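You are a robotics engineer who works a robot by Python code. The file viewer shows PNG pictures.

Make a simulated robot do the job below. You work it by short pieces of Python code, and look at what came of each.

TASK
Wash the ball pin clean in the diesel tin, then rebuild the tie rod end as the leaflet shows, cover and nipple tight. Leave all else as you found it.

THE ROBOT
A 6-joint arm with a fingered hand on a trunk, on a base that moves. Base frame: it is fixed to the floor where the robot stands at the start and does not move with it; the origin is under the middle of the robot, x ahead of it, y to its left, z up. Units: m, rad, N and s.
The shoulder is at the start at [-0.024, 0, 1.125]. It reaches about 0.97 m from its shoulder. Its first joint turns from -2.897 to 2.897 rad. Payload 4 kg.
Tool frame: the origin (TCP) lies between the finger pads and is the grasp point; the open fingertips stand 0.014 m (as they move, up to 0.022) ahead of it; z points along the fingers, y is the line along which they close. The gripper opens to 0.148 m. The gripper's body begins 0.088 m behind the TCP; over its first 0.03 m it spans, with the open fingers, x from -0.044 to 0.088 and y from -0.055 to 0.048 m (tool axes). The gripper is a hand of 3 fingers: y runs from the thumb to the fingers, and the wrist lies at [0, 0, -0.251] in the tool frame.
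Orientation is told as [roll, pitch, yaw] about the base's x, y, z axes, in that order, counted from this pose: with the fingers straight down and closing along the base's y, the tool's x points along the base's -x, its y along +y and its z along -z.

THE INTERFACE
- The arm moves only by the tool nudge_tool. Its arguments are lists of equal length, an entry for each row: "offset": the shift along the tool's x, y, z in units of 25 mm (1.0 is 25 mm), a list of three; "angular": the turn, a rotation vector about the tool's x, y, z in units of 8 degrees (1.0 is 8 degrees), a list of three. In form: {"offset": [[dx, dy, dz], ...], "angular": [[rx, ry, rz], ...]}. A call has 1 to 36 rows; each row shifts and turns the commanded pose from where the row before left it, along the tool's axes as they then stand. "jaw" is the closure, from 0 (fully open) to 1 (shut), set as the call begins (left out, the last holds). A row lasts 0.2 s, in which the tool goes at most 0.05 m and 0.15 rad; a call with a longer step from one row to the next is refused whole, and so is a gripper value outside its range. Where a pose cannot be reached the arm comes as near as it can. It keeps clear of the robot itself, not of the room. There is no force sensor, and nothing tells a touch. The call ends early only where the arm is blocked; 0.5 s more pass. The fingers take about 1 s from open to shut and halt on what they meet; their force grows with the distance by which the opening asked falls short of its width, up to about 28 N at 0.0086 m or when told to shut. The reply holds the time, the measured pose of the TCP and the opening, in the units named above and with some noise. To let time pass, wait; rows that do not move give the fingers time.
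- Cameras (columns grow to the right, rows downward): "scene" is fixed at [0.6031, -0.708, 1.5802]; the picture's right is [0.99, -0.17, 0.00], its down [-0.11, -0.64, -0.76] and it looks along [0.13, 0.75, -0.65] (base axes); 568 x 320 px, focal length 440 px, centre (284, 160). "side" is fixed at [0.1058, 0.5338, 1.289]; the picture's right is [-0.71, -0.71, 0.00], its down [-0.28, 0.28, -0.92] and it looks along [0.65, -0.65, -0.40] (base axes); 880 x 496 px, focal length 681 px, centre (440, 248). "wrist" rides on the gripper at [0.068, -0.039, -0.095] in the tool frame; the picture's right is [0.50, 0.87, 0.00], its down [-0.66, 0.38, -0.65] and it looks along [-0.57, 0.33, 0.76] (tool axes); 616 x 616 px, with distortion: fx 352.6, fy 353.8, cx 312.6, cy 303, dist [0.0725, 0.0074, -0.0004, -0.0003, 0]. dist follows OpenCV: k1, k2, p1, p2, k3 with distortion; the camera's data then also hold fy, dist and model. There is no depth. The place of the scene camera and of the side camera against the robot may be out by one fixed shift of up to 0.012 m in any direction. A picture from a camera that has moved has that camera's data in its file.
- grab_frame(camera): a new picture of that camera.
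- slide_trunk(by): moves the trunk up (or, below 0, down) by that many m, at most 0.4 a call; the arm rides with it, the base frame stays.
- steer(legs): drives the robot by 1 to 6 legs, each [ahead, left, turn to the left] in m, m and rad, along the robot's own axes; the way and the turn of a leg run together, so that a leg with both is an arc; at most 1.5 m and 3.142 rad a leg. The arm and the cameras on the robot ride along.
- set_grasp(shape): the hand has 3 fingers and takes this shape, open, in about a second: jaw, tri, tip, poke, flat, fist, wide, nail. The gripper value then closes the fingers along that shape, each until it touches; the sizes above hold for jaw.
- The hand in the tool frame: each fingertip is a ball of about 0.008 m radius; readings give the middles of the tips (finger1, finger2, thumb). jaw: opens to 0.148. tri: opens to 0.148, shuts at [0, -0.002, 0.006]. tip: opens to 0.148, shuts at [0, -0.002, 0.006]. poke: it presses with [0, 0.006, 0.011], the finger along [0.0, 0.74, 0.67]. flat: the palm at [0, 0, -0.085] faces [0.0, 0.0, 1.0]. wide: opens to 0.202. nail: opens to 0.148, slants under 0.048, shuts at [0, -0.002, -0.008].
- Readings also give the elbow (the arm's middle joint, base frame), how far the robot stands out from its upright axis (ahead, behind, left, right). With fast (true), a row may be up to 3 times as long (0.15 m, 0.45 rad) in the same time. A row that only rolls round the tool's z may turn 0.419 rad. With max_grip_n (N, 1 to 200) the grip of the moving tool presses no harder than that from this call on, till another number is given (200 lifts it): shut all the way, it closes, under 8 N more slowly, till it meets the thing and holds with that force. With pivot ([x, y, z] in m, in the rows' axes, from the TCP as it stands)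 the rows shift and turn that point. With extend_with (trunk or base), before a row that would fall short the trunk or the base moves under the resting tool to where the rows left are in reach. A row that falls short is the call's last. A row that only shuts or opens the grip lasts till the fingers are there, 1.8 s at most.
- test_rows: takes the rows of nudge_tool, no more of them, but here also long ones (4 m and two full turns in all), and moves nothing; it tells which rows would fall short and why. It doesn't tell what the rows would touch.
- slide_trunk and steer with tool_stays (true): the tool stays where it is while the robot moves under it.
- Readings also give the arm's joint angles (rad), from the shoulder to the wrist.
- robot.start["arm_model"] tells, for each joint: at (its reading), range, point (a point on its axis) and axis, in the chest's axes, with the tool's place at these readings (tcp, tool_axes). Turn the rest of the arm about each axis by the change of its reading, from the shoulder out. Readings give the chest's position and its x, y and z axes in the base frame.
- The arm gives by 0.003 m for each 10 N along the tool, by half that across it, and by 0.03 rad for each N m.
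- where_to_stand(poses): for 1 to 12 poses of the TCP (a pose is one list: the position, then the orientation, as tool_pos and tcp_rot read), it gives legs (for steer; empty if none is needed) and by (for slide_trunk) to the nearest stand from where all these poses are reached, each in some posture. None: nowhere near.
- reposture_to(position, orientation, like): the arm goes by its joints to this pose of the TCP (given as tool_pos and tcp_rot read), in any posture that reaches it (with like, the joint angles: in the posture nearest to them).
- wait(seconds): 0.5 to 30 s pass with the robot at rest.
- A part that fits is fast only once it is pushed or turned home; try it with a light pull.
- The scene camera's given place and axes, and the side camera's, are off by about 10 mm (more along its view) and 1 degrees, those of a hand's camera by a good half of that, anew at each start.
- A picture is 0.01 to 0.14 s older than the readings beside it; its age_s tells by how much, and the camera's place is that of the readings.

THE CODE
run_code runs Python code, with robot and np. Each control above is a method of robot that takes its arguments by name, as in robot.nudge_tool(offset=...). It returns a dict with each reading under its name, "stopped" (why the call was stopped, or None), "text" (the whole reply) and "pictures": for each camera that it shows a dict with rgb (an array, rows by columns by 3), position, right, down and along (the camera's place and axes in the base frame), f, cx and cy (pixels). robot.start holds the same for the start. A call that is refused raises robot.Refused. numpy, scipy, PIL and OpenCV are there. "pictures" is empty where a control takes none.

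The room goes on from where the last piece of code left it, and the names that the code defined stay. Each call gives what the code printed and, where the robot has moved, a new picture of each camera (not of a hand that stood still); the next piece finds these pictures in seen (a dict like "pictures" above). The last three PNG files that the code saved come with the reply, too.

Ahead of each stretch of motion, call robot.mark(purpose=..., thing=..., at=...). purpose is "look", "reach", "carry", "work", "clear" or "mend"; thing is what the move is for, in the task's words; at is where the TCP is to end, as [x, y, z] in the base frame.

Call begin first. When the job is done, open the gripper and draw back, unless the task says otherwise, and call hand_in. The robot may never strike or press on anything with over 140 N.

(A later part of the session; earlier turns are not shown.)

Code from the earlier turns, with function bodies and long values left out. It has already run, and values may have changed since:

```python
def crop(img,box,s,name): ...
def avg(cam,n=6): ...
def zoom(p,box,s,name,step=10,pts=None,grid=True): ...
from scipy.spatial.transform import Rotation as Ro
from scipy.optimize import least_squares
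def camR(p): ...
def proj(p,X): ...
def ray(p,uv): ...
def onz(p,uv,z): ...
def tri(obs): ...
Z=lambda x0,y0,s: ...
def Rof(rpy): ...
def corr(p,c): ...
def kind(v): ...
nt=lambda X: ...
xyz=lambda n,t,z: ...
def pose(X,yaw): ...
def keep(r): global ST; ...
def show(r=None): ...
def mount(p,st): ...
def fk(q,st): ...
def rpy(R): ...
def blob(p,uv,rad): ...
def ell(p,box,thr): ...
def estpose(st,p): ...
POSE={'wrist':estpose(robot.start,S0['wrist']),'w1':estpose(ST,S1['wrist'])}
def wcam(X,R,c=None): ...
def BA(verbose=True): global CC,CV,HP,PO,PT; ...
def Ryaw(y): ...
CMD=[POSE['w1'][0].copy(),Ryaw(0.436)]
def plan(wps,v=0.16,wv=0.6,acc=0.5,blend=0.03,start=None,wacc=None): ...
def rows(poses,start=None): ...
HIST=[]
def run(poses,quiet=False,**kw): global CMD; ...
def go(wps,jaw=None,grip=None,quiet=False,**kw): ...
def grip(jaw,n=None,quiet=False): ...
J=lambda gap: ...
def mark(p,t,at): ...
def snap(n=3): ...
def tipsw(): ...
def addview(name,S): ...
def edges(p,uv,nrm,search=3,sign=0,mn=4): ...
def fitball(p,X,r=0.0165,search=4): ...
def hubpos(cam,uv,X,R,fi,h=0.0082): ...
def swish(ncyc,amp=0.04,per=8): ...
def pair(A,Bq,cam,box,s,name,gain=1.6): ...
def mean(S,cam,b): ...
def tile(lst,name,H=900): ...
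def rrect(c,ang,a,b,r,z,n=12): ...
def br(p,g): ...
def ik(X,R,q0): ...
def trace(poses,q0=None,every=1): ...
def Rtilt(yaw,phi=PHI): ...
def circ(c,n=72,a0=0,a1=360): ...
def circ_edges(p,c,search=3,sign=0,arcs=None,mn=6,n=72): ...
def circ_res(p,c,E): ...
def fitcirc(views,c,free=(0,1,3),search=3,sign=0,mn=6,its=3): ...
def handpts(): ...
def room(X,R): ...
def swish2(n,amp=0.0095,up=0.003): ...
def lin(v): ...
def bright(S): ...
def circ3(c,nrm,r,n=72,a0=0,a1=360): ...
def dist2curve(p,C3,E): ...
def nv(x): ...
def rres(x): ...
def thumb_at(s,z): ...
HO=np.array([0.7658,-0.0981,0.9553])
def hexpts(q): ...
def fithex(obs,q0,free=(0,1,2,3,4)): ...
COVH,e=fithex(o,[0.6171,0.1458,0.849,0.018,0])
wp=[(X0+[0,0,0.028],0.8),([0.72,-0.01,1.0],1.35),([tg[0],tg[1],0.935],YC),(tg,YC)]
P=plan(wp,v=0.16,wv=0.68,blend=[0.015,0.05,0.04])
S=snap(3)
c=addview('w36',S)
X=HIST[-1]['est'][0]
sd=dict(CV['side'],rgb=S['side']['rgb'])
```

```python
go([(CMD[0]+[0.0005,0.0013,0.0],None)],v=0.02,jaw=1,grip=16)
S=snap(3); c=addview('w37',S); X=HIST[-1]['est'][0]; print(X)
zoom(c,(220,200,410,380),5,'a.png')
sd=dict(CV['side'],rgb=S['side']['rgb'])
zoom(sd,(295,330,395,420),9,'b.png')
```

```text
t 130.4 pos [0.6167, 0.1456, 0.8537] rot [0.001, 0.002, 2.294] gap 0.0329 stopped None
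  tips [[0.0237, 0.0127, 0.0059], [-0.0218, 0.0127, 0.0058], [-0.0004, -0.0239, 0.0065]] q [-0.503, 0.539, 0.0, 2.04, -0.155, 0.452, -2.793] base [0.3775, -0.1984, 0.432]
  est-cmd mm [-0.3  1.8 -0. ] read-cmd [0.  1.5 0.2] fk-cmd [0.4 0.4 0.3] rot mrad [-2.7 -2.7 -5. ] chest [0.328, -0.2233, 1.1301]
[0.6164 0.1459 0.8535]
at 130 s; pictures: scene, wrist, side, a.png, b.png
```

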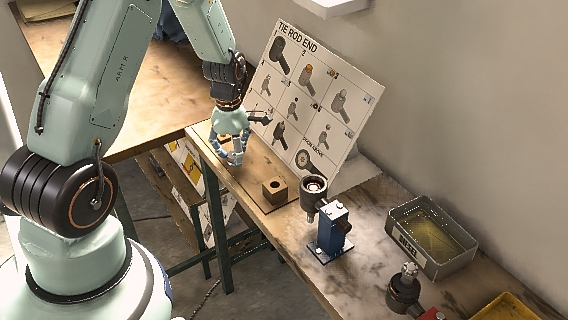

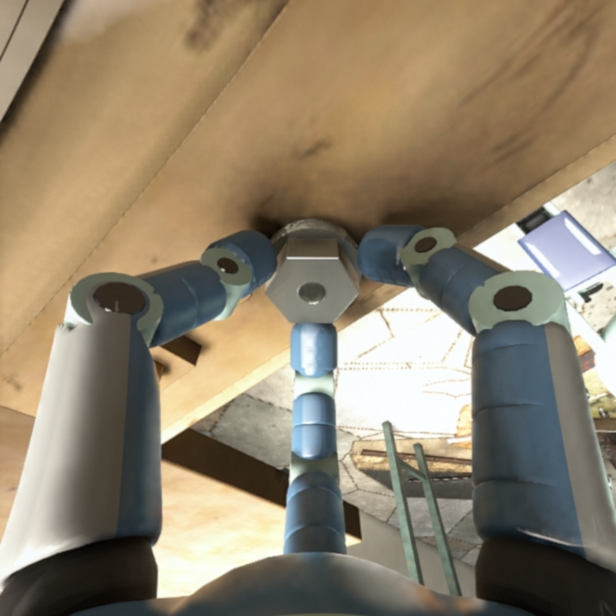

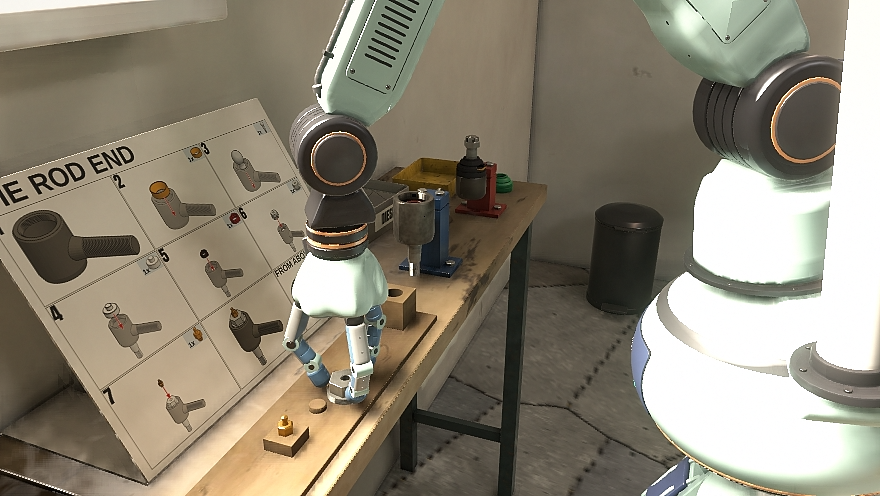

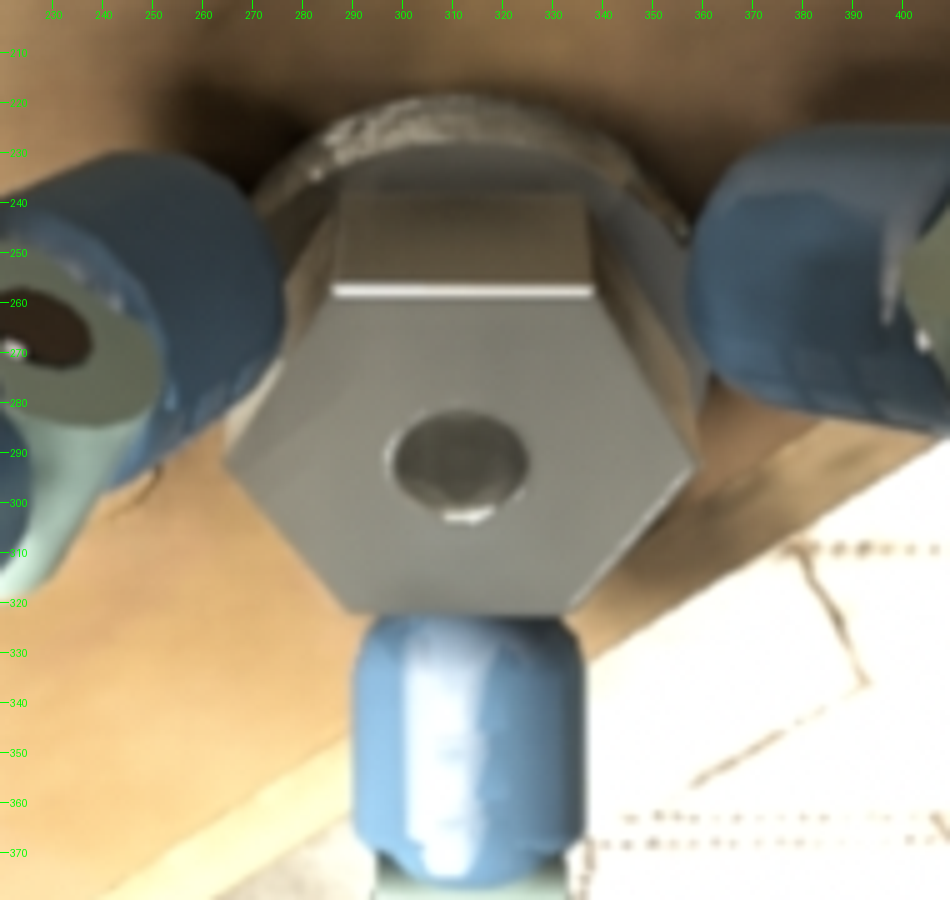

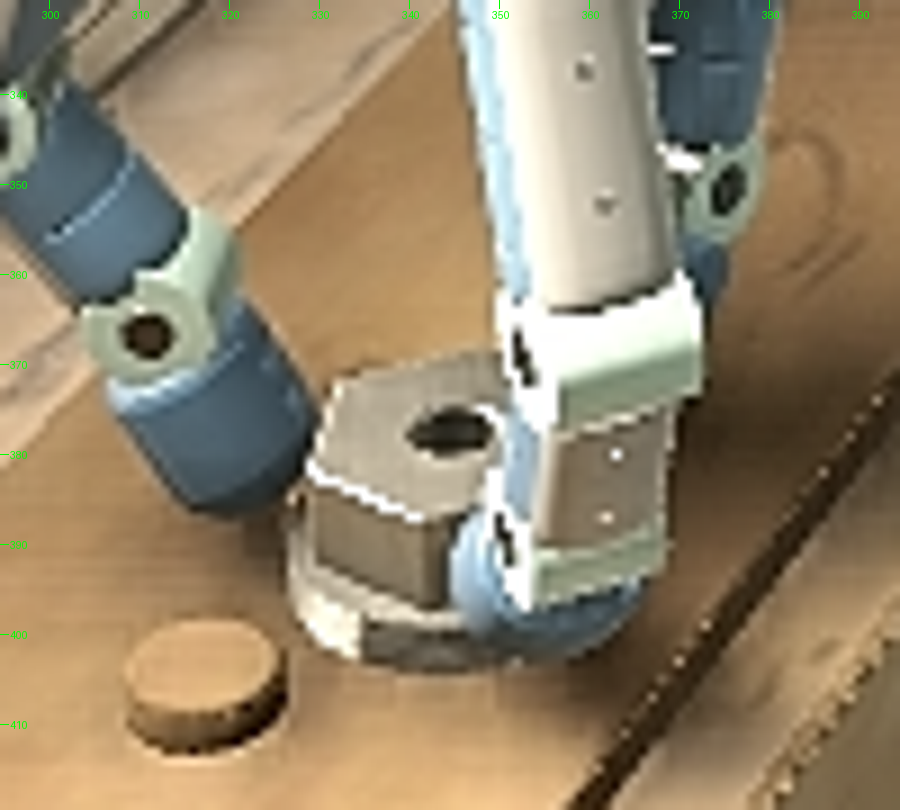

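```python
r=robot.grab_frame(camera='wrist'); print(r['text'][:700])
S=snap(3); c=addview('w37',S)
zoom(c,(220,200,410,380),5,'a.png')
sd=dict(CV['side'],rgb=S['side']['rgb'])
zoom(sd,(295,330,395,420),9,'b.png')
```

```text
taken
at 130 s; pictures: a.png, b.png
```

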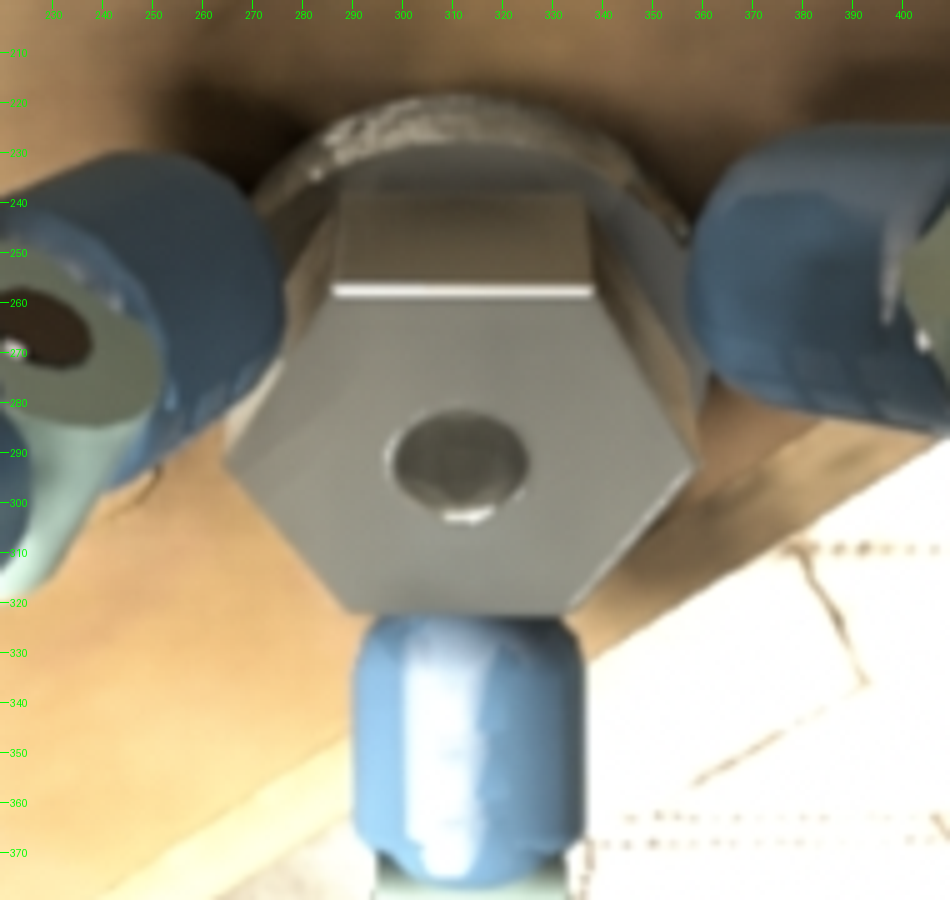

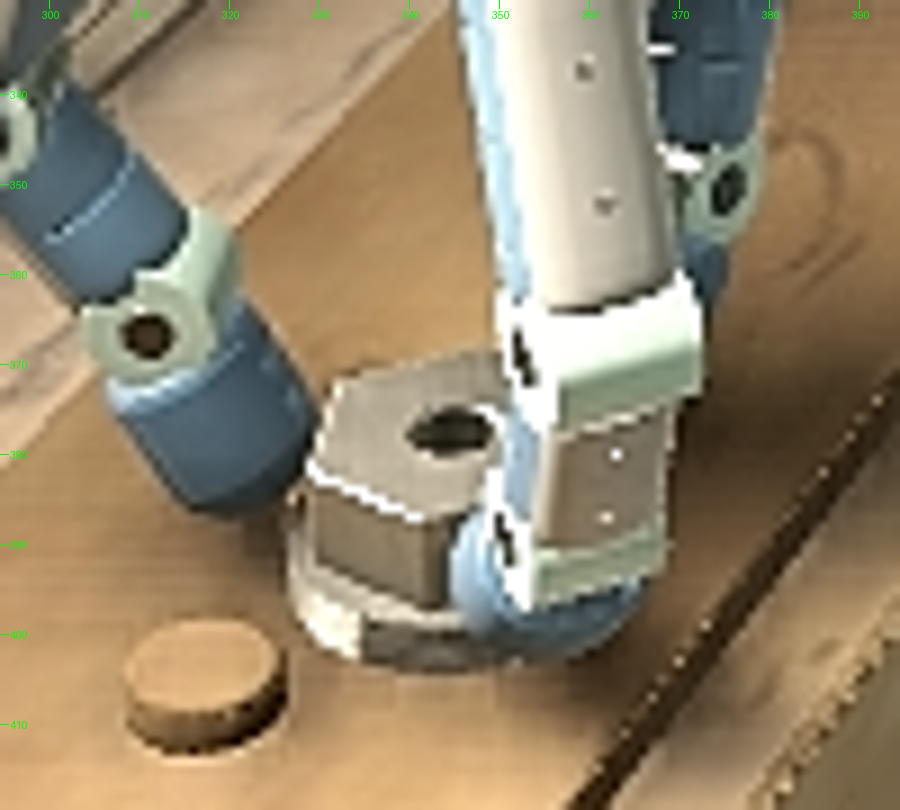

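```python
X1=CMD[0]+[0,0,-0.0013]
run([(X1,CMD[1])]*3,jaw=1,max_grip_n=16)
S=snap(3); c=addview('w37',S); X=HIST[-1]['est'][0]; print(X)
zoom(c,(220,200,410,380),5,'a.png')
sd=dict(CV['side'],rgb=S['side']['rgb'])
zoom(sd,(295,330,395,420),9,'b.png')
```

```text
t 131.4 pos [0.6176, 0.1451, 0.852] rot [0.001, 0.002, 2.294] gap 0.0273 stopped None
  tips [[0.0172, 0.0092, 0.0056], [-0.0186, 0.0105, 0.0062], [-0.0007, -0.0215, 0.0065]] q [-0.501, 0.541, 0.0, 2.039, -0.154, 0.45, -2.794] base [0.3775, -0.1984, 0.432]
  est-cmd mm [ 0.1  1.3 -0.1] read-cmd [ 0.9  1.  -0.2] fk-cmd [1.2 0.3 0.8] rot mrad [-3.  -2.7 -4.3] chest [0.328, -0.2233, 1.1301]
[0.6168 0.1454 0.8521]
at 131 s; pictures: scene, wrist, side, a.png, b.png
```

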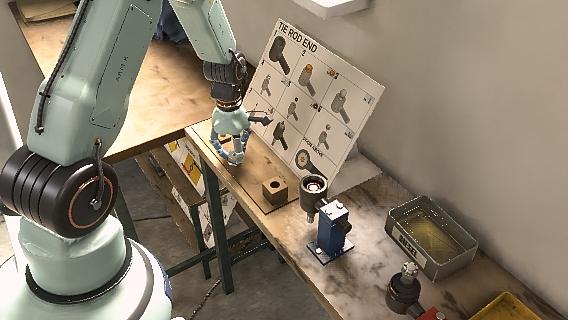

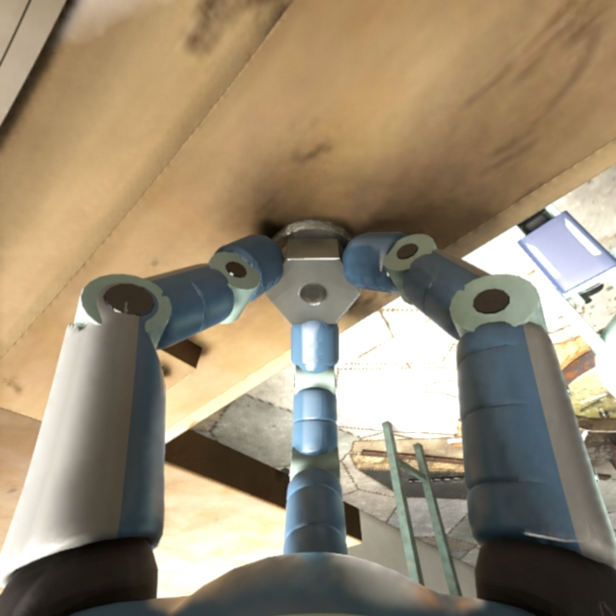

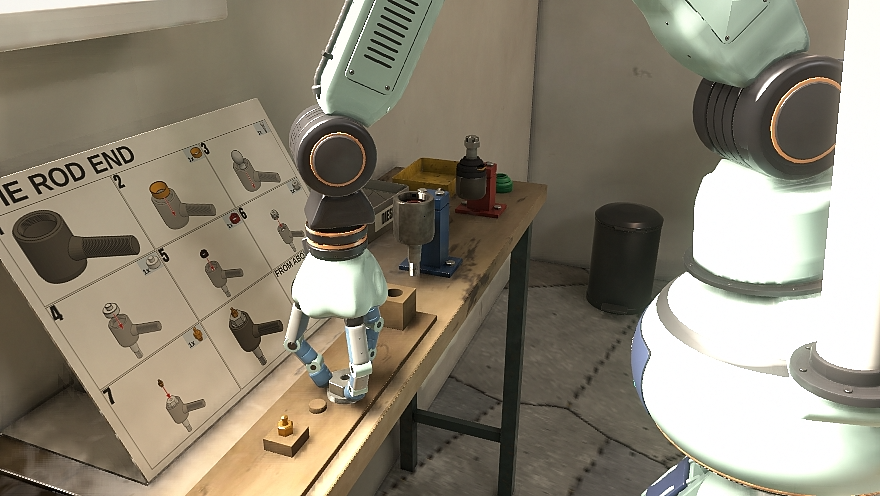

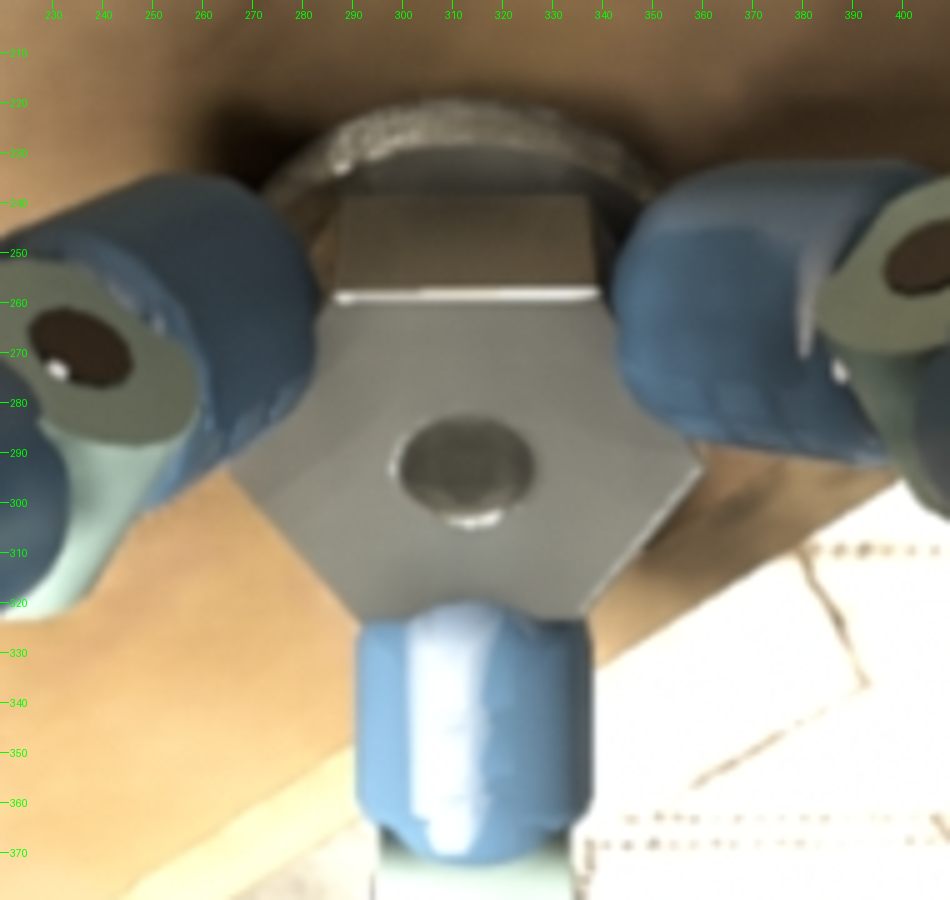

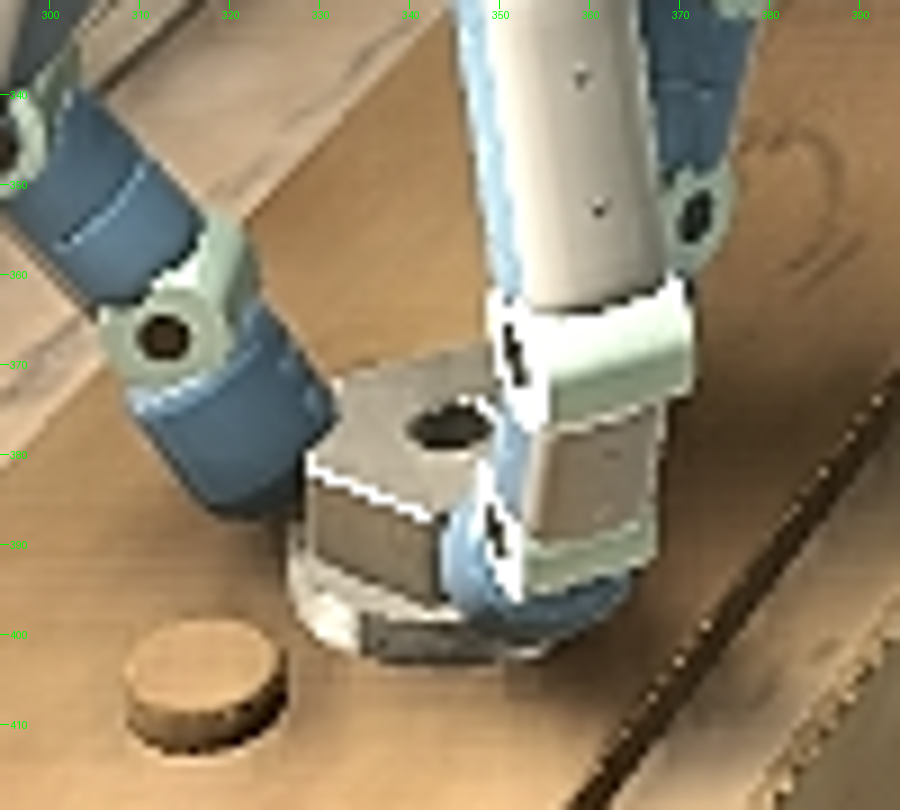

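```python
X0=CMD[0]; Y0=1.55
tg=np.array([0.7646,-0.1003,0.9885])
wp=[(X0+[0,0,0.05],None),([0.64,0.105,1.0],2.15),([tg[0],tg[1],1.025],Y0),(tg,Y0)]
P=plan(wp,v=0.15,wv=0.6,acc=0.35,blend=[0.025,0.06,0.028])
qs=[];q=np.array(HIST[-1]['r']['joint angles'])
trace(P,every=2)
```

```text
0 [-0.5   0.53  0.    2.04 -0.14  0.46 -2.81] 0.0
2 [-0.5   0.42  0.    2.05 -0.12  0.56 -2.84] 0.0
4 [-0.46  0.3   0.    2.05 -0.09  0.68 -2.82] 0.0
6 [-0.37  0.2   0.    2.06 -0.07  0.77 -2.85] 0.0
8 [-0.24  0.15  0.    2.08 -0.04  0.79 -2.83] 0.0
10 [-0.09  0.13  0.    2.08 -0.02  0.8  -2.85] 0.0
12 [ 0.05  0.13  0.    2.06  0.01  0.82 -2.88] 0.0
14 [ 0.17  0.17  0.    2.03  0.03  0.82 -2.88] 0.0
16 [ 0.18  0.21  0.    2.05  0.03  0.75 -2.89] 0.0
at 131 s; pictures: none, as the robot has not moved
```

```python
mark('carry','cover',[HO[0],HO[1],0.978])
run(P)
S=snap(3); c=addview('w38',S); X=HIST[-1]['est'][0]; print(X)
print('outer',fitcirc([(c,None)],[HO[0],HO[1],0.9553,0.0276],free=(0,1),search=3))
zoom(c,(220,160,410,350),5,'a.png',pts=list(proj(c,circ([HO[0],HO[1],0.9553,0.0221],36)))+list(proj(c,circ([HO[0],HO[1],0.9553,0.0276],36))))
sd=dict(CV['side'],rgb=S['side']['rgb'])
zoom(sd,(380,155,450,220),13,'b.png')
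sc=dict(CV['scene'],rgb=S['scene']['rgb'])
zoom(sc,(285,150,345,210),14,'c.png')
```

```text
t 135.3 pos [0.7649, -0.0991, 0.9896] rot [0.001, 0.002, 1.547] gap 0.0274 stopped None
  tips [[0.0179, 0.0115, 0.0042], [-0.0192, 0.0111, 0.0055], [-0.0007, -0.0215, 0.0065]] q [0.18, 0.209, 0.0, 2.047, 0.035, 0.754, -2.889] base [0.3775, -0.1984, 0.432]
  est-cmd mm [0.2 1.9 1.2] read-cmd [0.3 1.2 1.1] fk-cmd [1.3 0.1 1.6] rot mrad [-0.8 -0.4 -2.4] chest [0.3282, -0.2233, 1.1301]
[ 0.7648 -0.0984  0.9897]
outer (array([ 0.7655, -0.0973,  0.9553,  0.0276]), 9, np.float64(0.56))
at 135 s; pictures: scene, wrist, side, a.png, b.png, c.png
```

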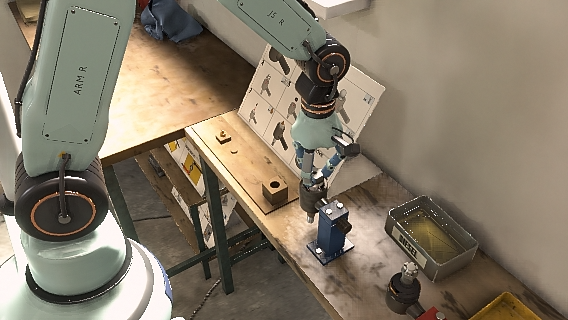

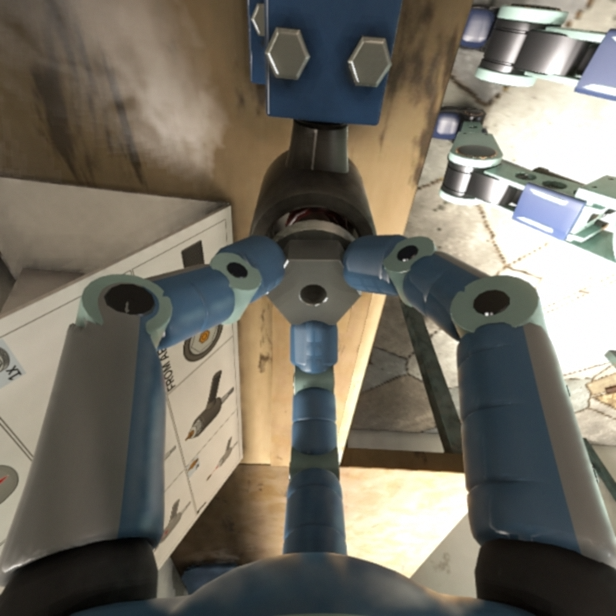

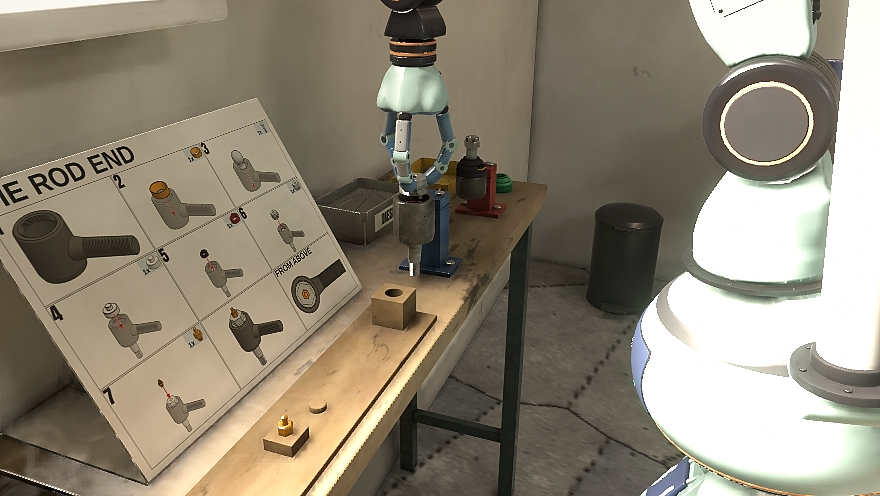

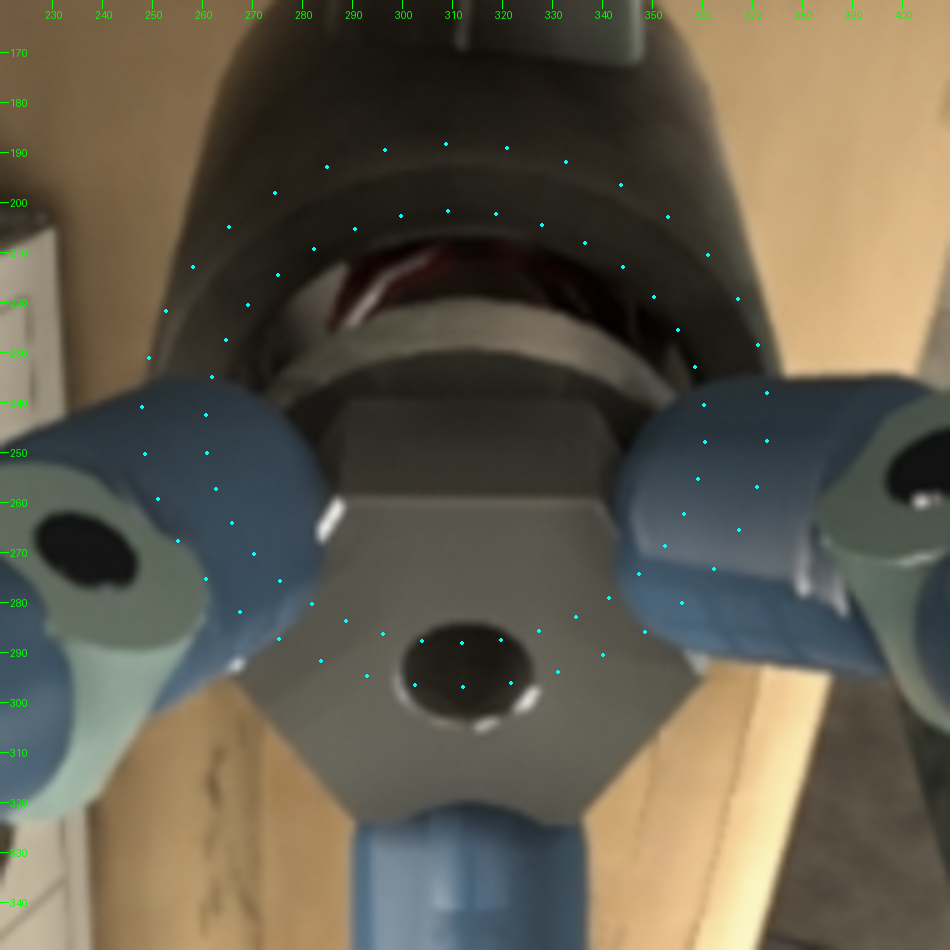

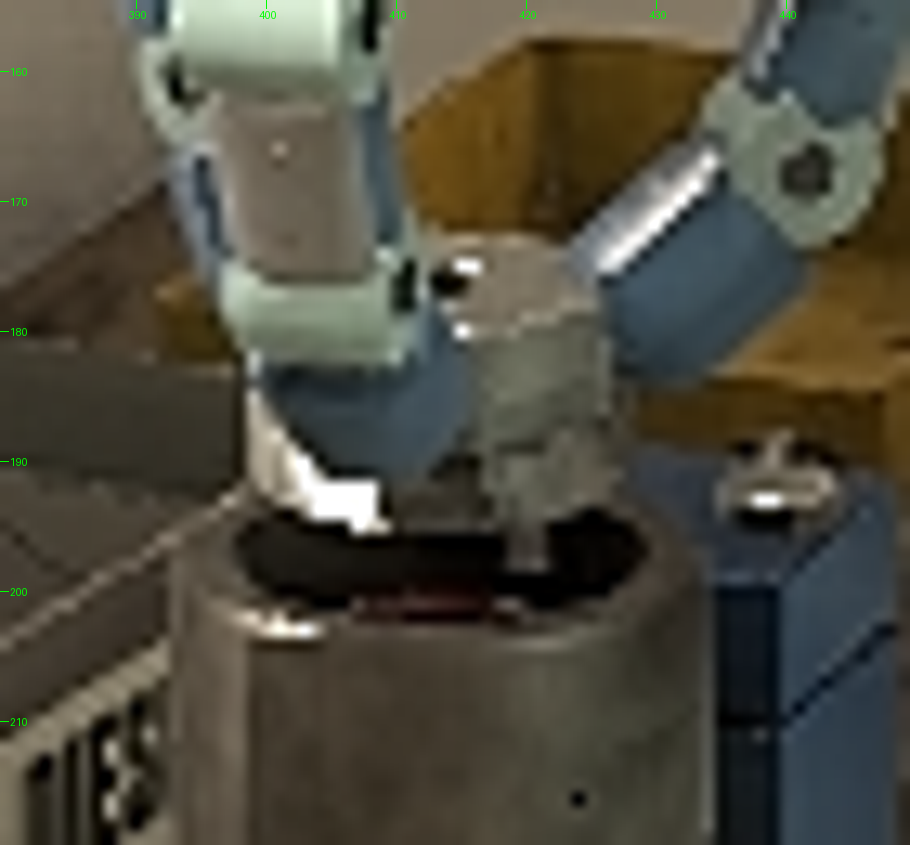

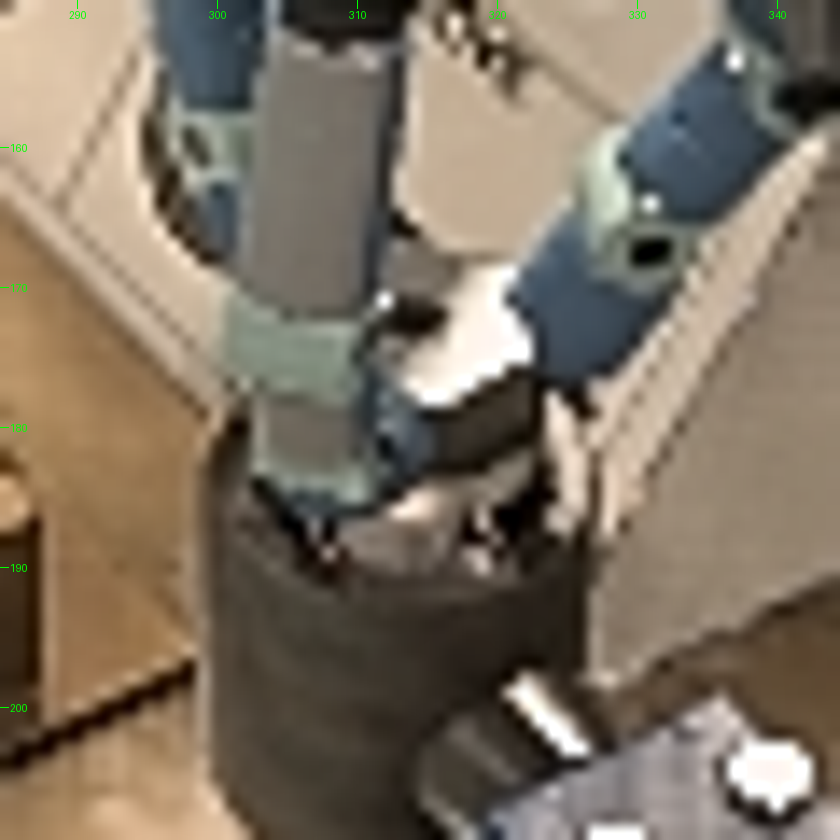

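```python
def covmodel(q):
    # q: centre of top face xyz, rotvec xy tilt, yaw
    R=Ro.from_rotvec([q[3],q[4],0]).as_matrix()@Ro.from_euler('z',q[5]).as_matrix(); return np.array(q[:3]),R
RH=0.0179
def cov_pts(q):
    o,R=covmodel(q); top=np.array([[RH*np.cos(k*np.pi/3),RH*np.sin(k*np.pi/3),0] for k in range(6)])
    return o+np.vstack([top,top-[0,0,0.0133],[[0,0,0]]])@R.T
def fitcov(cam,px,q0):
    px=np.array(px,float); P=proj(cam,cov_pts(q0)); i=np.linalg.norm(px[:,None]-P[None],axis=2).argmin(1)
    s=least_squares(lambda q:(proj(cam,cov_pts(q))[i]-px).ravel(),q0,x_scale=[.001]*3+[.02]*3); return s.x,np.sqrt(np.mean(s.fun**2)),i
q36,e,i=fitcov(CV['w36'],[(283.5,258),(336,258),(356.5,293),(331.5,322.5),(287.5,322.5),(262.5,292.5),(286,238.7),(334,238.5),(309.5,292.3)],[0.6175,0.1455,0.8488,0,0,0.204]); print(q36,e,i)
q38,e,i=fitcov(c,[(287.5,259.5),(339.5,259.3),(361,294),(336,324),(290.5,324),(265.5,294),(289,239.5),(338,239.3),(313,293.7)],[X[0],X[1],X[2]-0.003,0,0,1.55]); print(q38,e,i)
print('rel to tcp',(q36[:3]-POSE['w36'][0])*1e3,(q38[:3]-X)*1e3)
g=br(c,3.0)
a=np.degrees(np.arctan2(*(c['position'][:2]-HO[:2])[::-1])); print('cam az',a)
for z in (0.9553,0.9563):
    print(z,'mouth',fitcirc([(g,None)],[HO[0]-0.001,HO[1]+0.002,z,0.0221],free=(0,1),search=3,mn=5))
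    print(z,'outer',fitcirc([(g,None)],[HO[0]-0.001,HO[1]+0.002,z,0.0276],free=(0,1),search=3,mn=5))
    for pxl,rr in (((313,207),0.0221),((313,192.5),0.0276)):
        p=onz(c,pxl,z); d=(HO[:2]-c['position'][:2]); d/=np.linalg.norm(d); print('   centre from near edge',p[:2]+d*rr)
for pxl,dz in (((313,219),-0.0213),((313,229),-0.0133)):
    p=onz(c,pxl,q38[2]+dz); print('flange centre',p[:2]+d*0.0205)
zoom(g,(235,165,395,275),7,'a.png')
```

```text
[ 0.6177  0.1456  0.8493 -0.0009  0.0049  0.1921] 0.3106556065357187 [ 0  5  4  3  2  1  6 11 12]
[ 0.7653 -0.0995  0.9879 -0.0015  0.0014  1.5464] 0.30889549044848436 [ 4  3  2  1  0  5 10  9 12]
rel to tcp [ 0.9695  1.1212 -3.3725] [ 0.5455 -1.0109 -1.7921]
cam az -61.71205351260505
0.9553 mouth (array([ 0.7644, -0.0963,  0.9553,  0.0221]), 21, np.float64(0.26))
0.9553 outer (array([ 0.7639, -0.0968,  0.9553,  0.0276]), 32, np.float64(0.11))
   centre from near edge [ 0.7639 -0.0966]
   centre from near edge [ 0.7642 -0.097 ]
0.9563 mouth (array([ 0.7646, -0.0967,  0.9563,  0.0221]), 20, np.float64(0.26))
0.9563 outer (array([ 0.7651, -0.0961,  0.9563,  0.0276]), 15, np.float64(0.31))
   centre from near edge [ 0.7642 -0.097 ]
   centre from near edge [ 0.7644 -0.0974]
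flange centre [ 0.765  -0.0985]
flange centre [ 0.7651 -0.0986]
at 135 s; pictures: a.png
```

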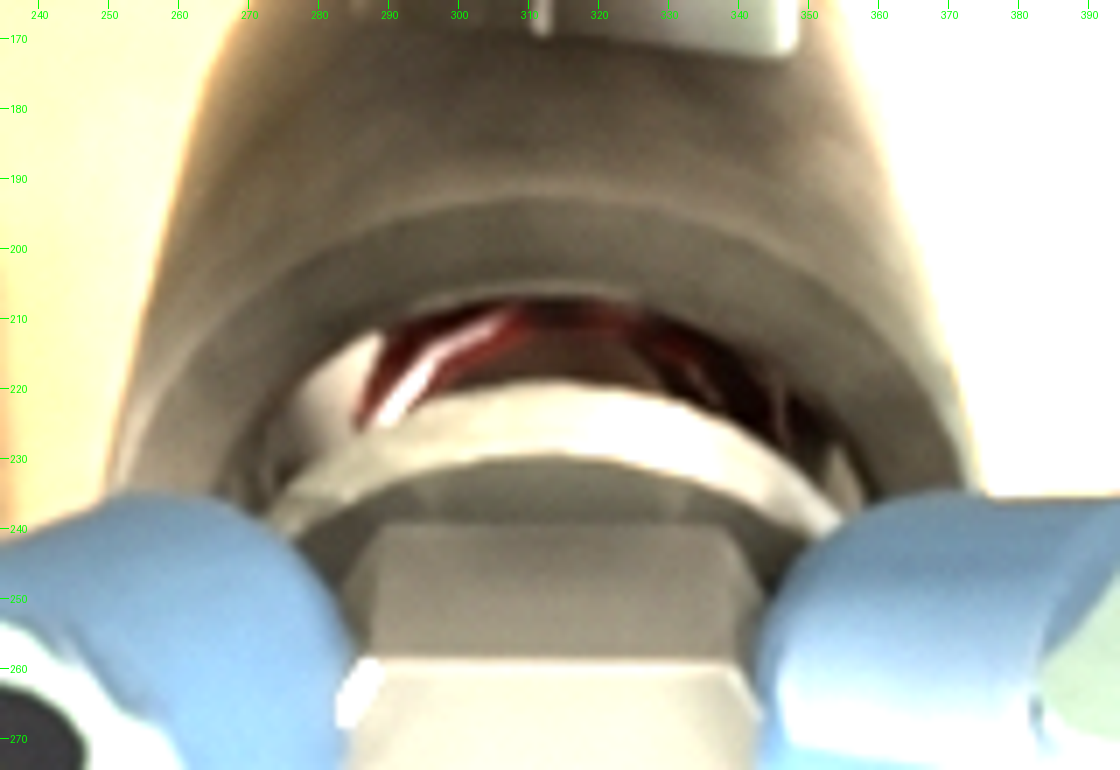

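```python
go([(CMD[0]+[-0.0007,0.0016,-0.008],None)],v=0.03)
S=snap(3); c=addview('w39',S); X=HIST[-1]['est'][0]; print(X)
g=br(c,3.0)
print('outer',fitcirc([(g,None)],[0.7643,-0.097,0.9553,0.0276],free=(0,1),search=3,mn=5))
zoom(g,(235,175,395,285),7,'a.png')
sd=dict(CV['side'],rgb=S['side']['rgb'])
zoom(sd,(380,160,450,225),13,'b.png')
sc=dict(CV['scene'],rgb=S['scene']['rgb'])
zoom(br(sc,1.5),(285,155,345,210),14,'c.png')
```

```text
t 136.1 pos [0.7647, -0.0981, 0.9805] rot [0.001, 0.002, 1.547] gap 0.0274 stopped None
  tips [[0.0175, 0.0104, 0.0055], [-0.0177, 0.0112, 0.0055], [-0.0007, -0.0215, 0.0065]] q [0.176, 0.223, 0.0, 2.056, 0.033, 0.731, -2.883] base [0.3775, -0.1984, 0.432]
  est-cmd mm [-0.1  0.8  0.5] read-cmd [0.8 0.6 0. ] fk-cmd [ 1.5 -0.7  1.2] rot mrad [-1.1 -0.3 -2.8] chest [0.3285, -0.2235, 1.1301]
[ 0.7638 -0.0979  0.981 ]
outer (array([ 0.764 , -0.0976,  0.9553,  0.0276]), 26, np.float64(0.1))
at 136 s; pictures: scene, wrist, side, a.png, b.png, c.png
```

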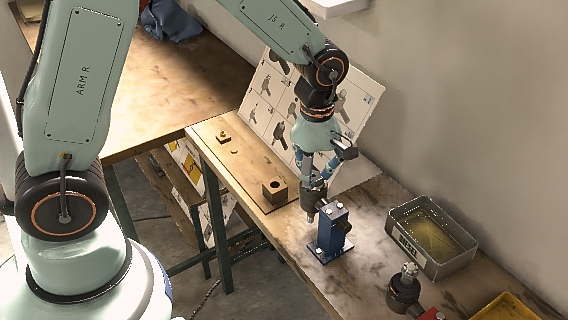

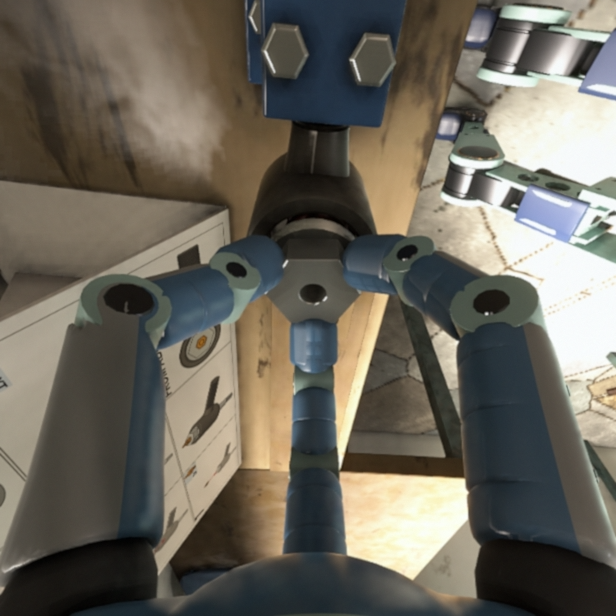

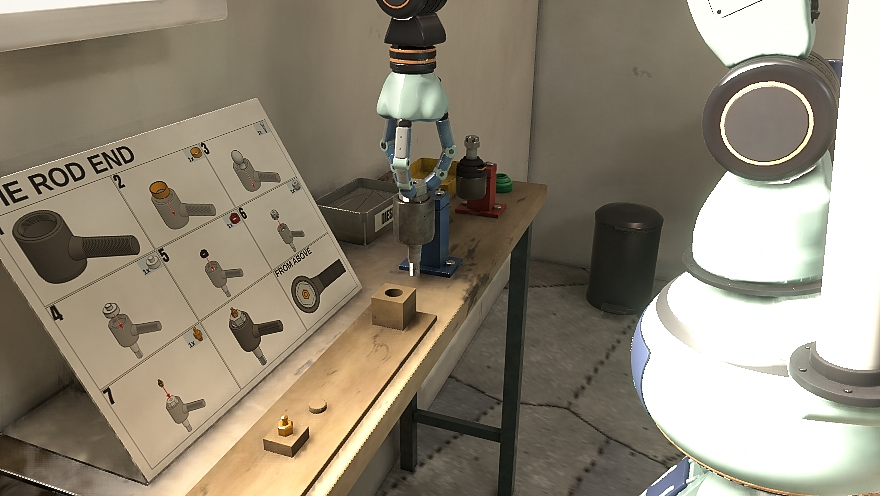

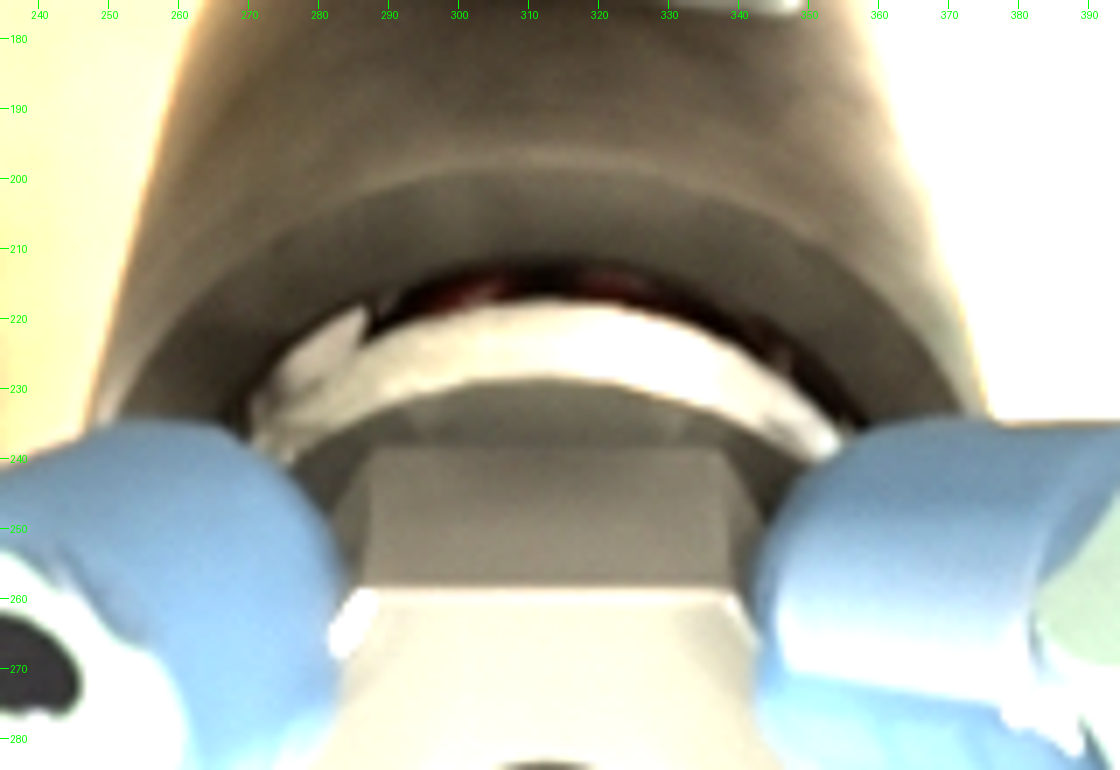

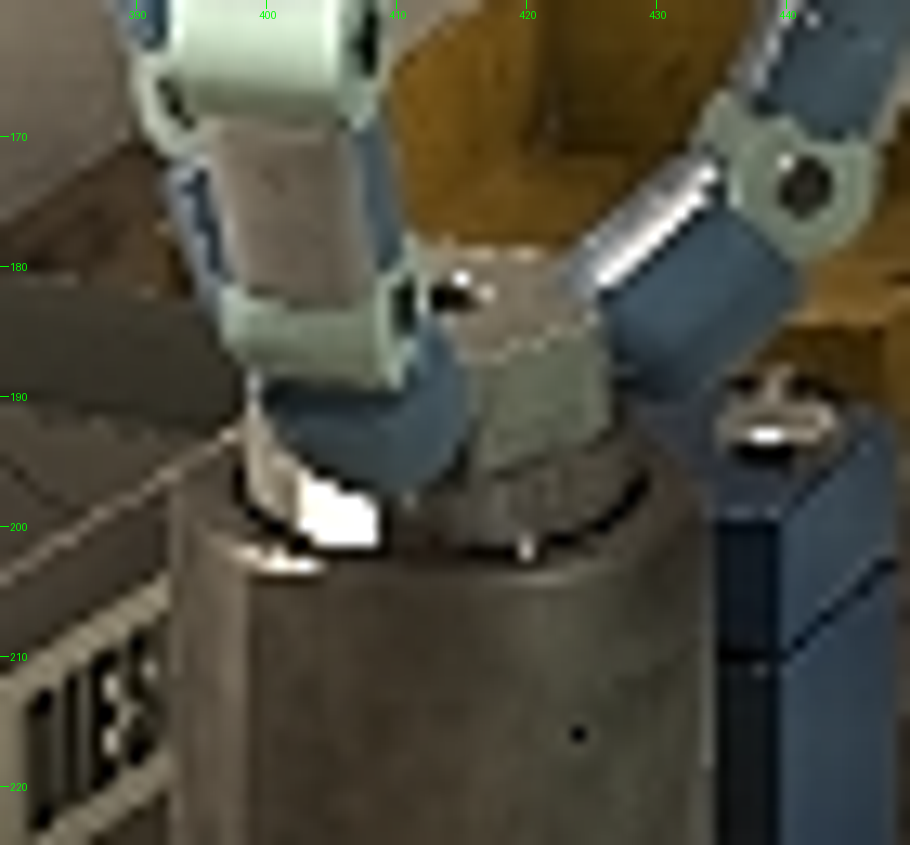

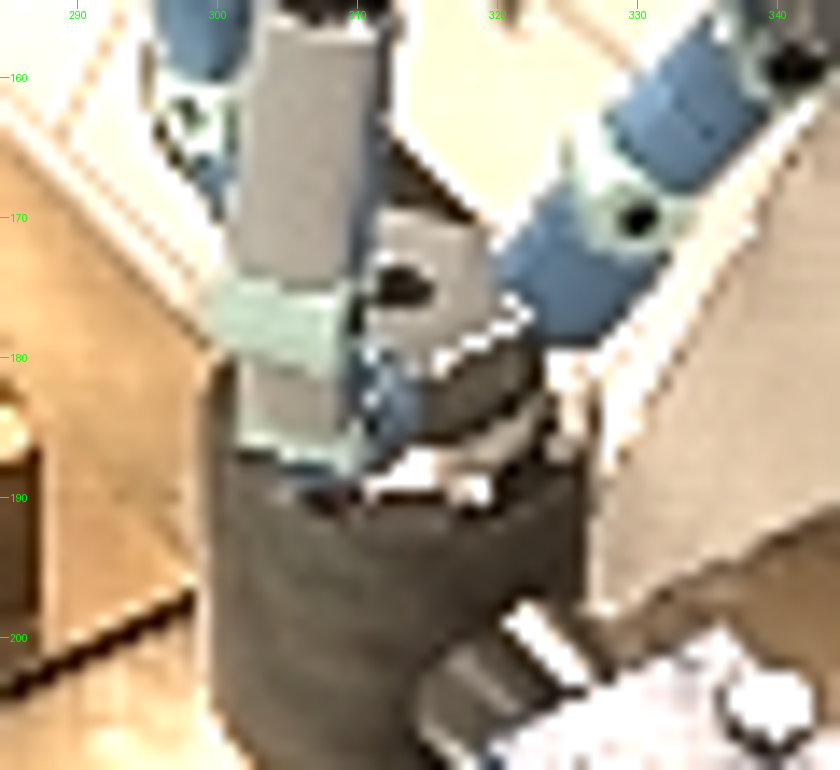

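```python
go([(CMD[0]+[0,0,-0.004],None)],v=0.012)
S=snap(3); c=addview('w40',S); X=HIST[-1]['est'][0]; print(X)
g=br(c,3.0)
print('outer',fitcirc([(g,None)],[0.7643,-0.097,0.9553,0.0276],free=(0,1),search=3,mn=5))
zoom(g,(235,175,395,335),6,'a.png')
sd=dict(CV['side'],rgb=S['side']['rgb'])
zoom(sd,(380,160,450,225),13,'b.png')
```

```text
t 136.8 pos [0.7656, -0.0982, 0.9786] rot [-0.001, 0.0, 1.547] gap 0.0273 stopped None
  tips [[0.0175, 0.0104, 0.0055], [-0.0177, 0.0112, 0.0055], [-0.0007, -0.0215, 0.0065]] q [0.178, 0.229, 0.0, 2.058, 0.037, 0.724, -2.887] base [0.3774, -0.1984, 0.432]
  est-cmd mm [1.4 0.8 2.4] read-cmd [1.7 0.5 2.1] fk-cmd [ 1.1 -1.   2.4] rot mrad [ 0.9 -1.7 -2.4] chest [0.328, -0.2235, 1.1302]
[ 0.7653 -0.0979  0.9789]
outer (array([ 0.7652, -0.0975,  0.9553,  0.0276]), 33, np.float64(0.11))
at 137 s; pictures: scene, wrist, side, a.png, b.png
```

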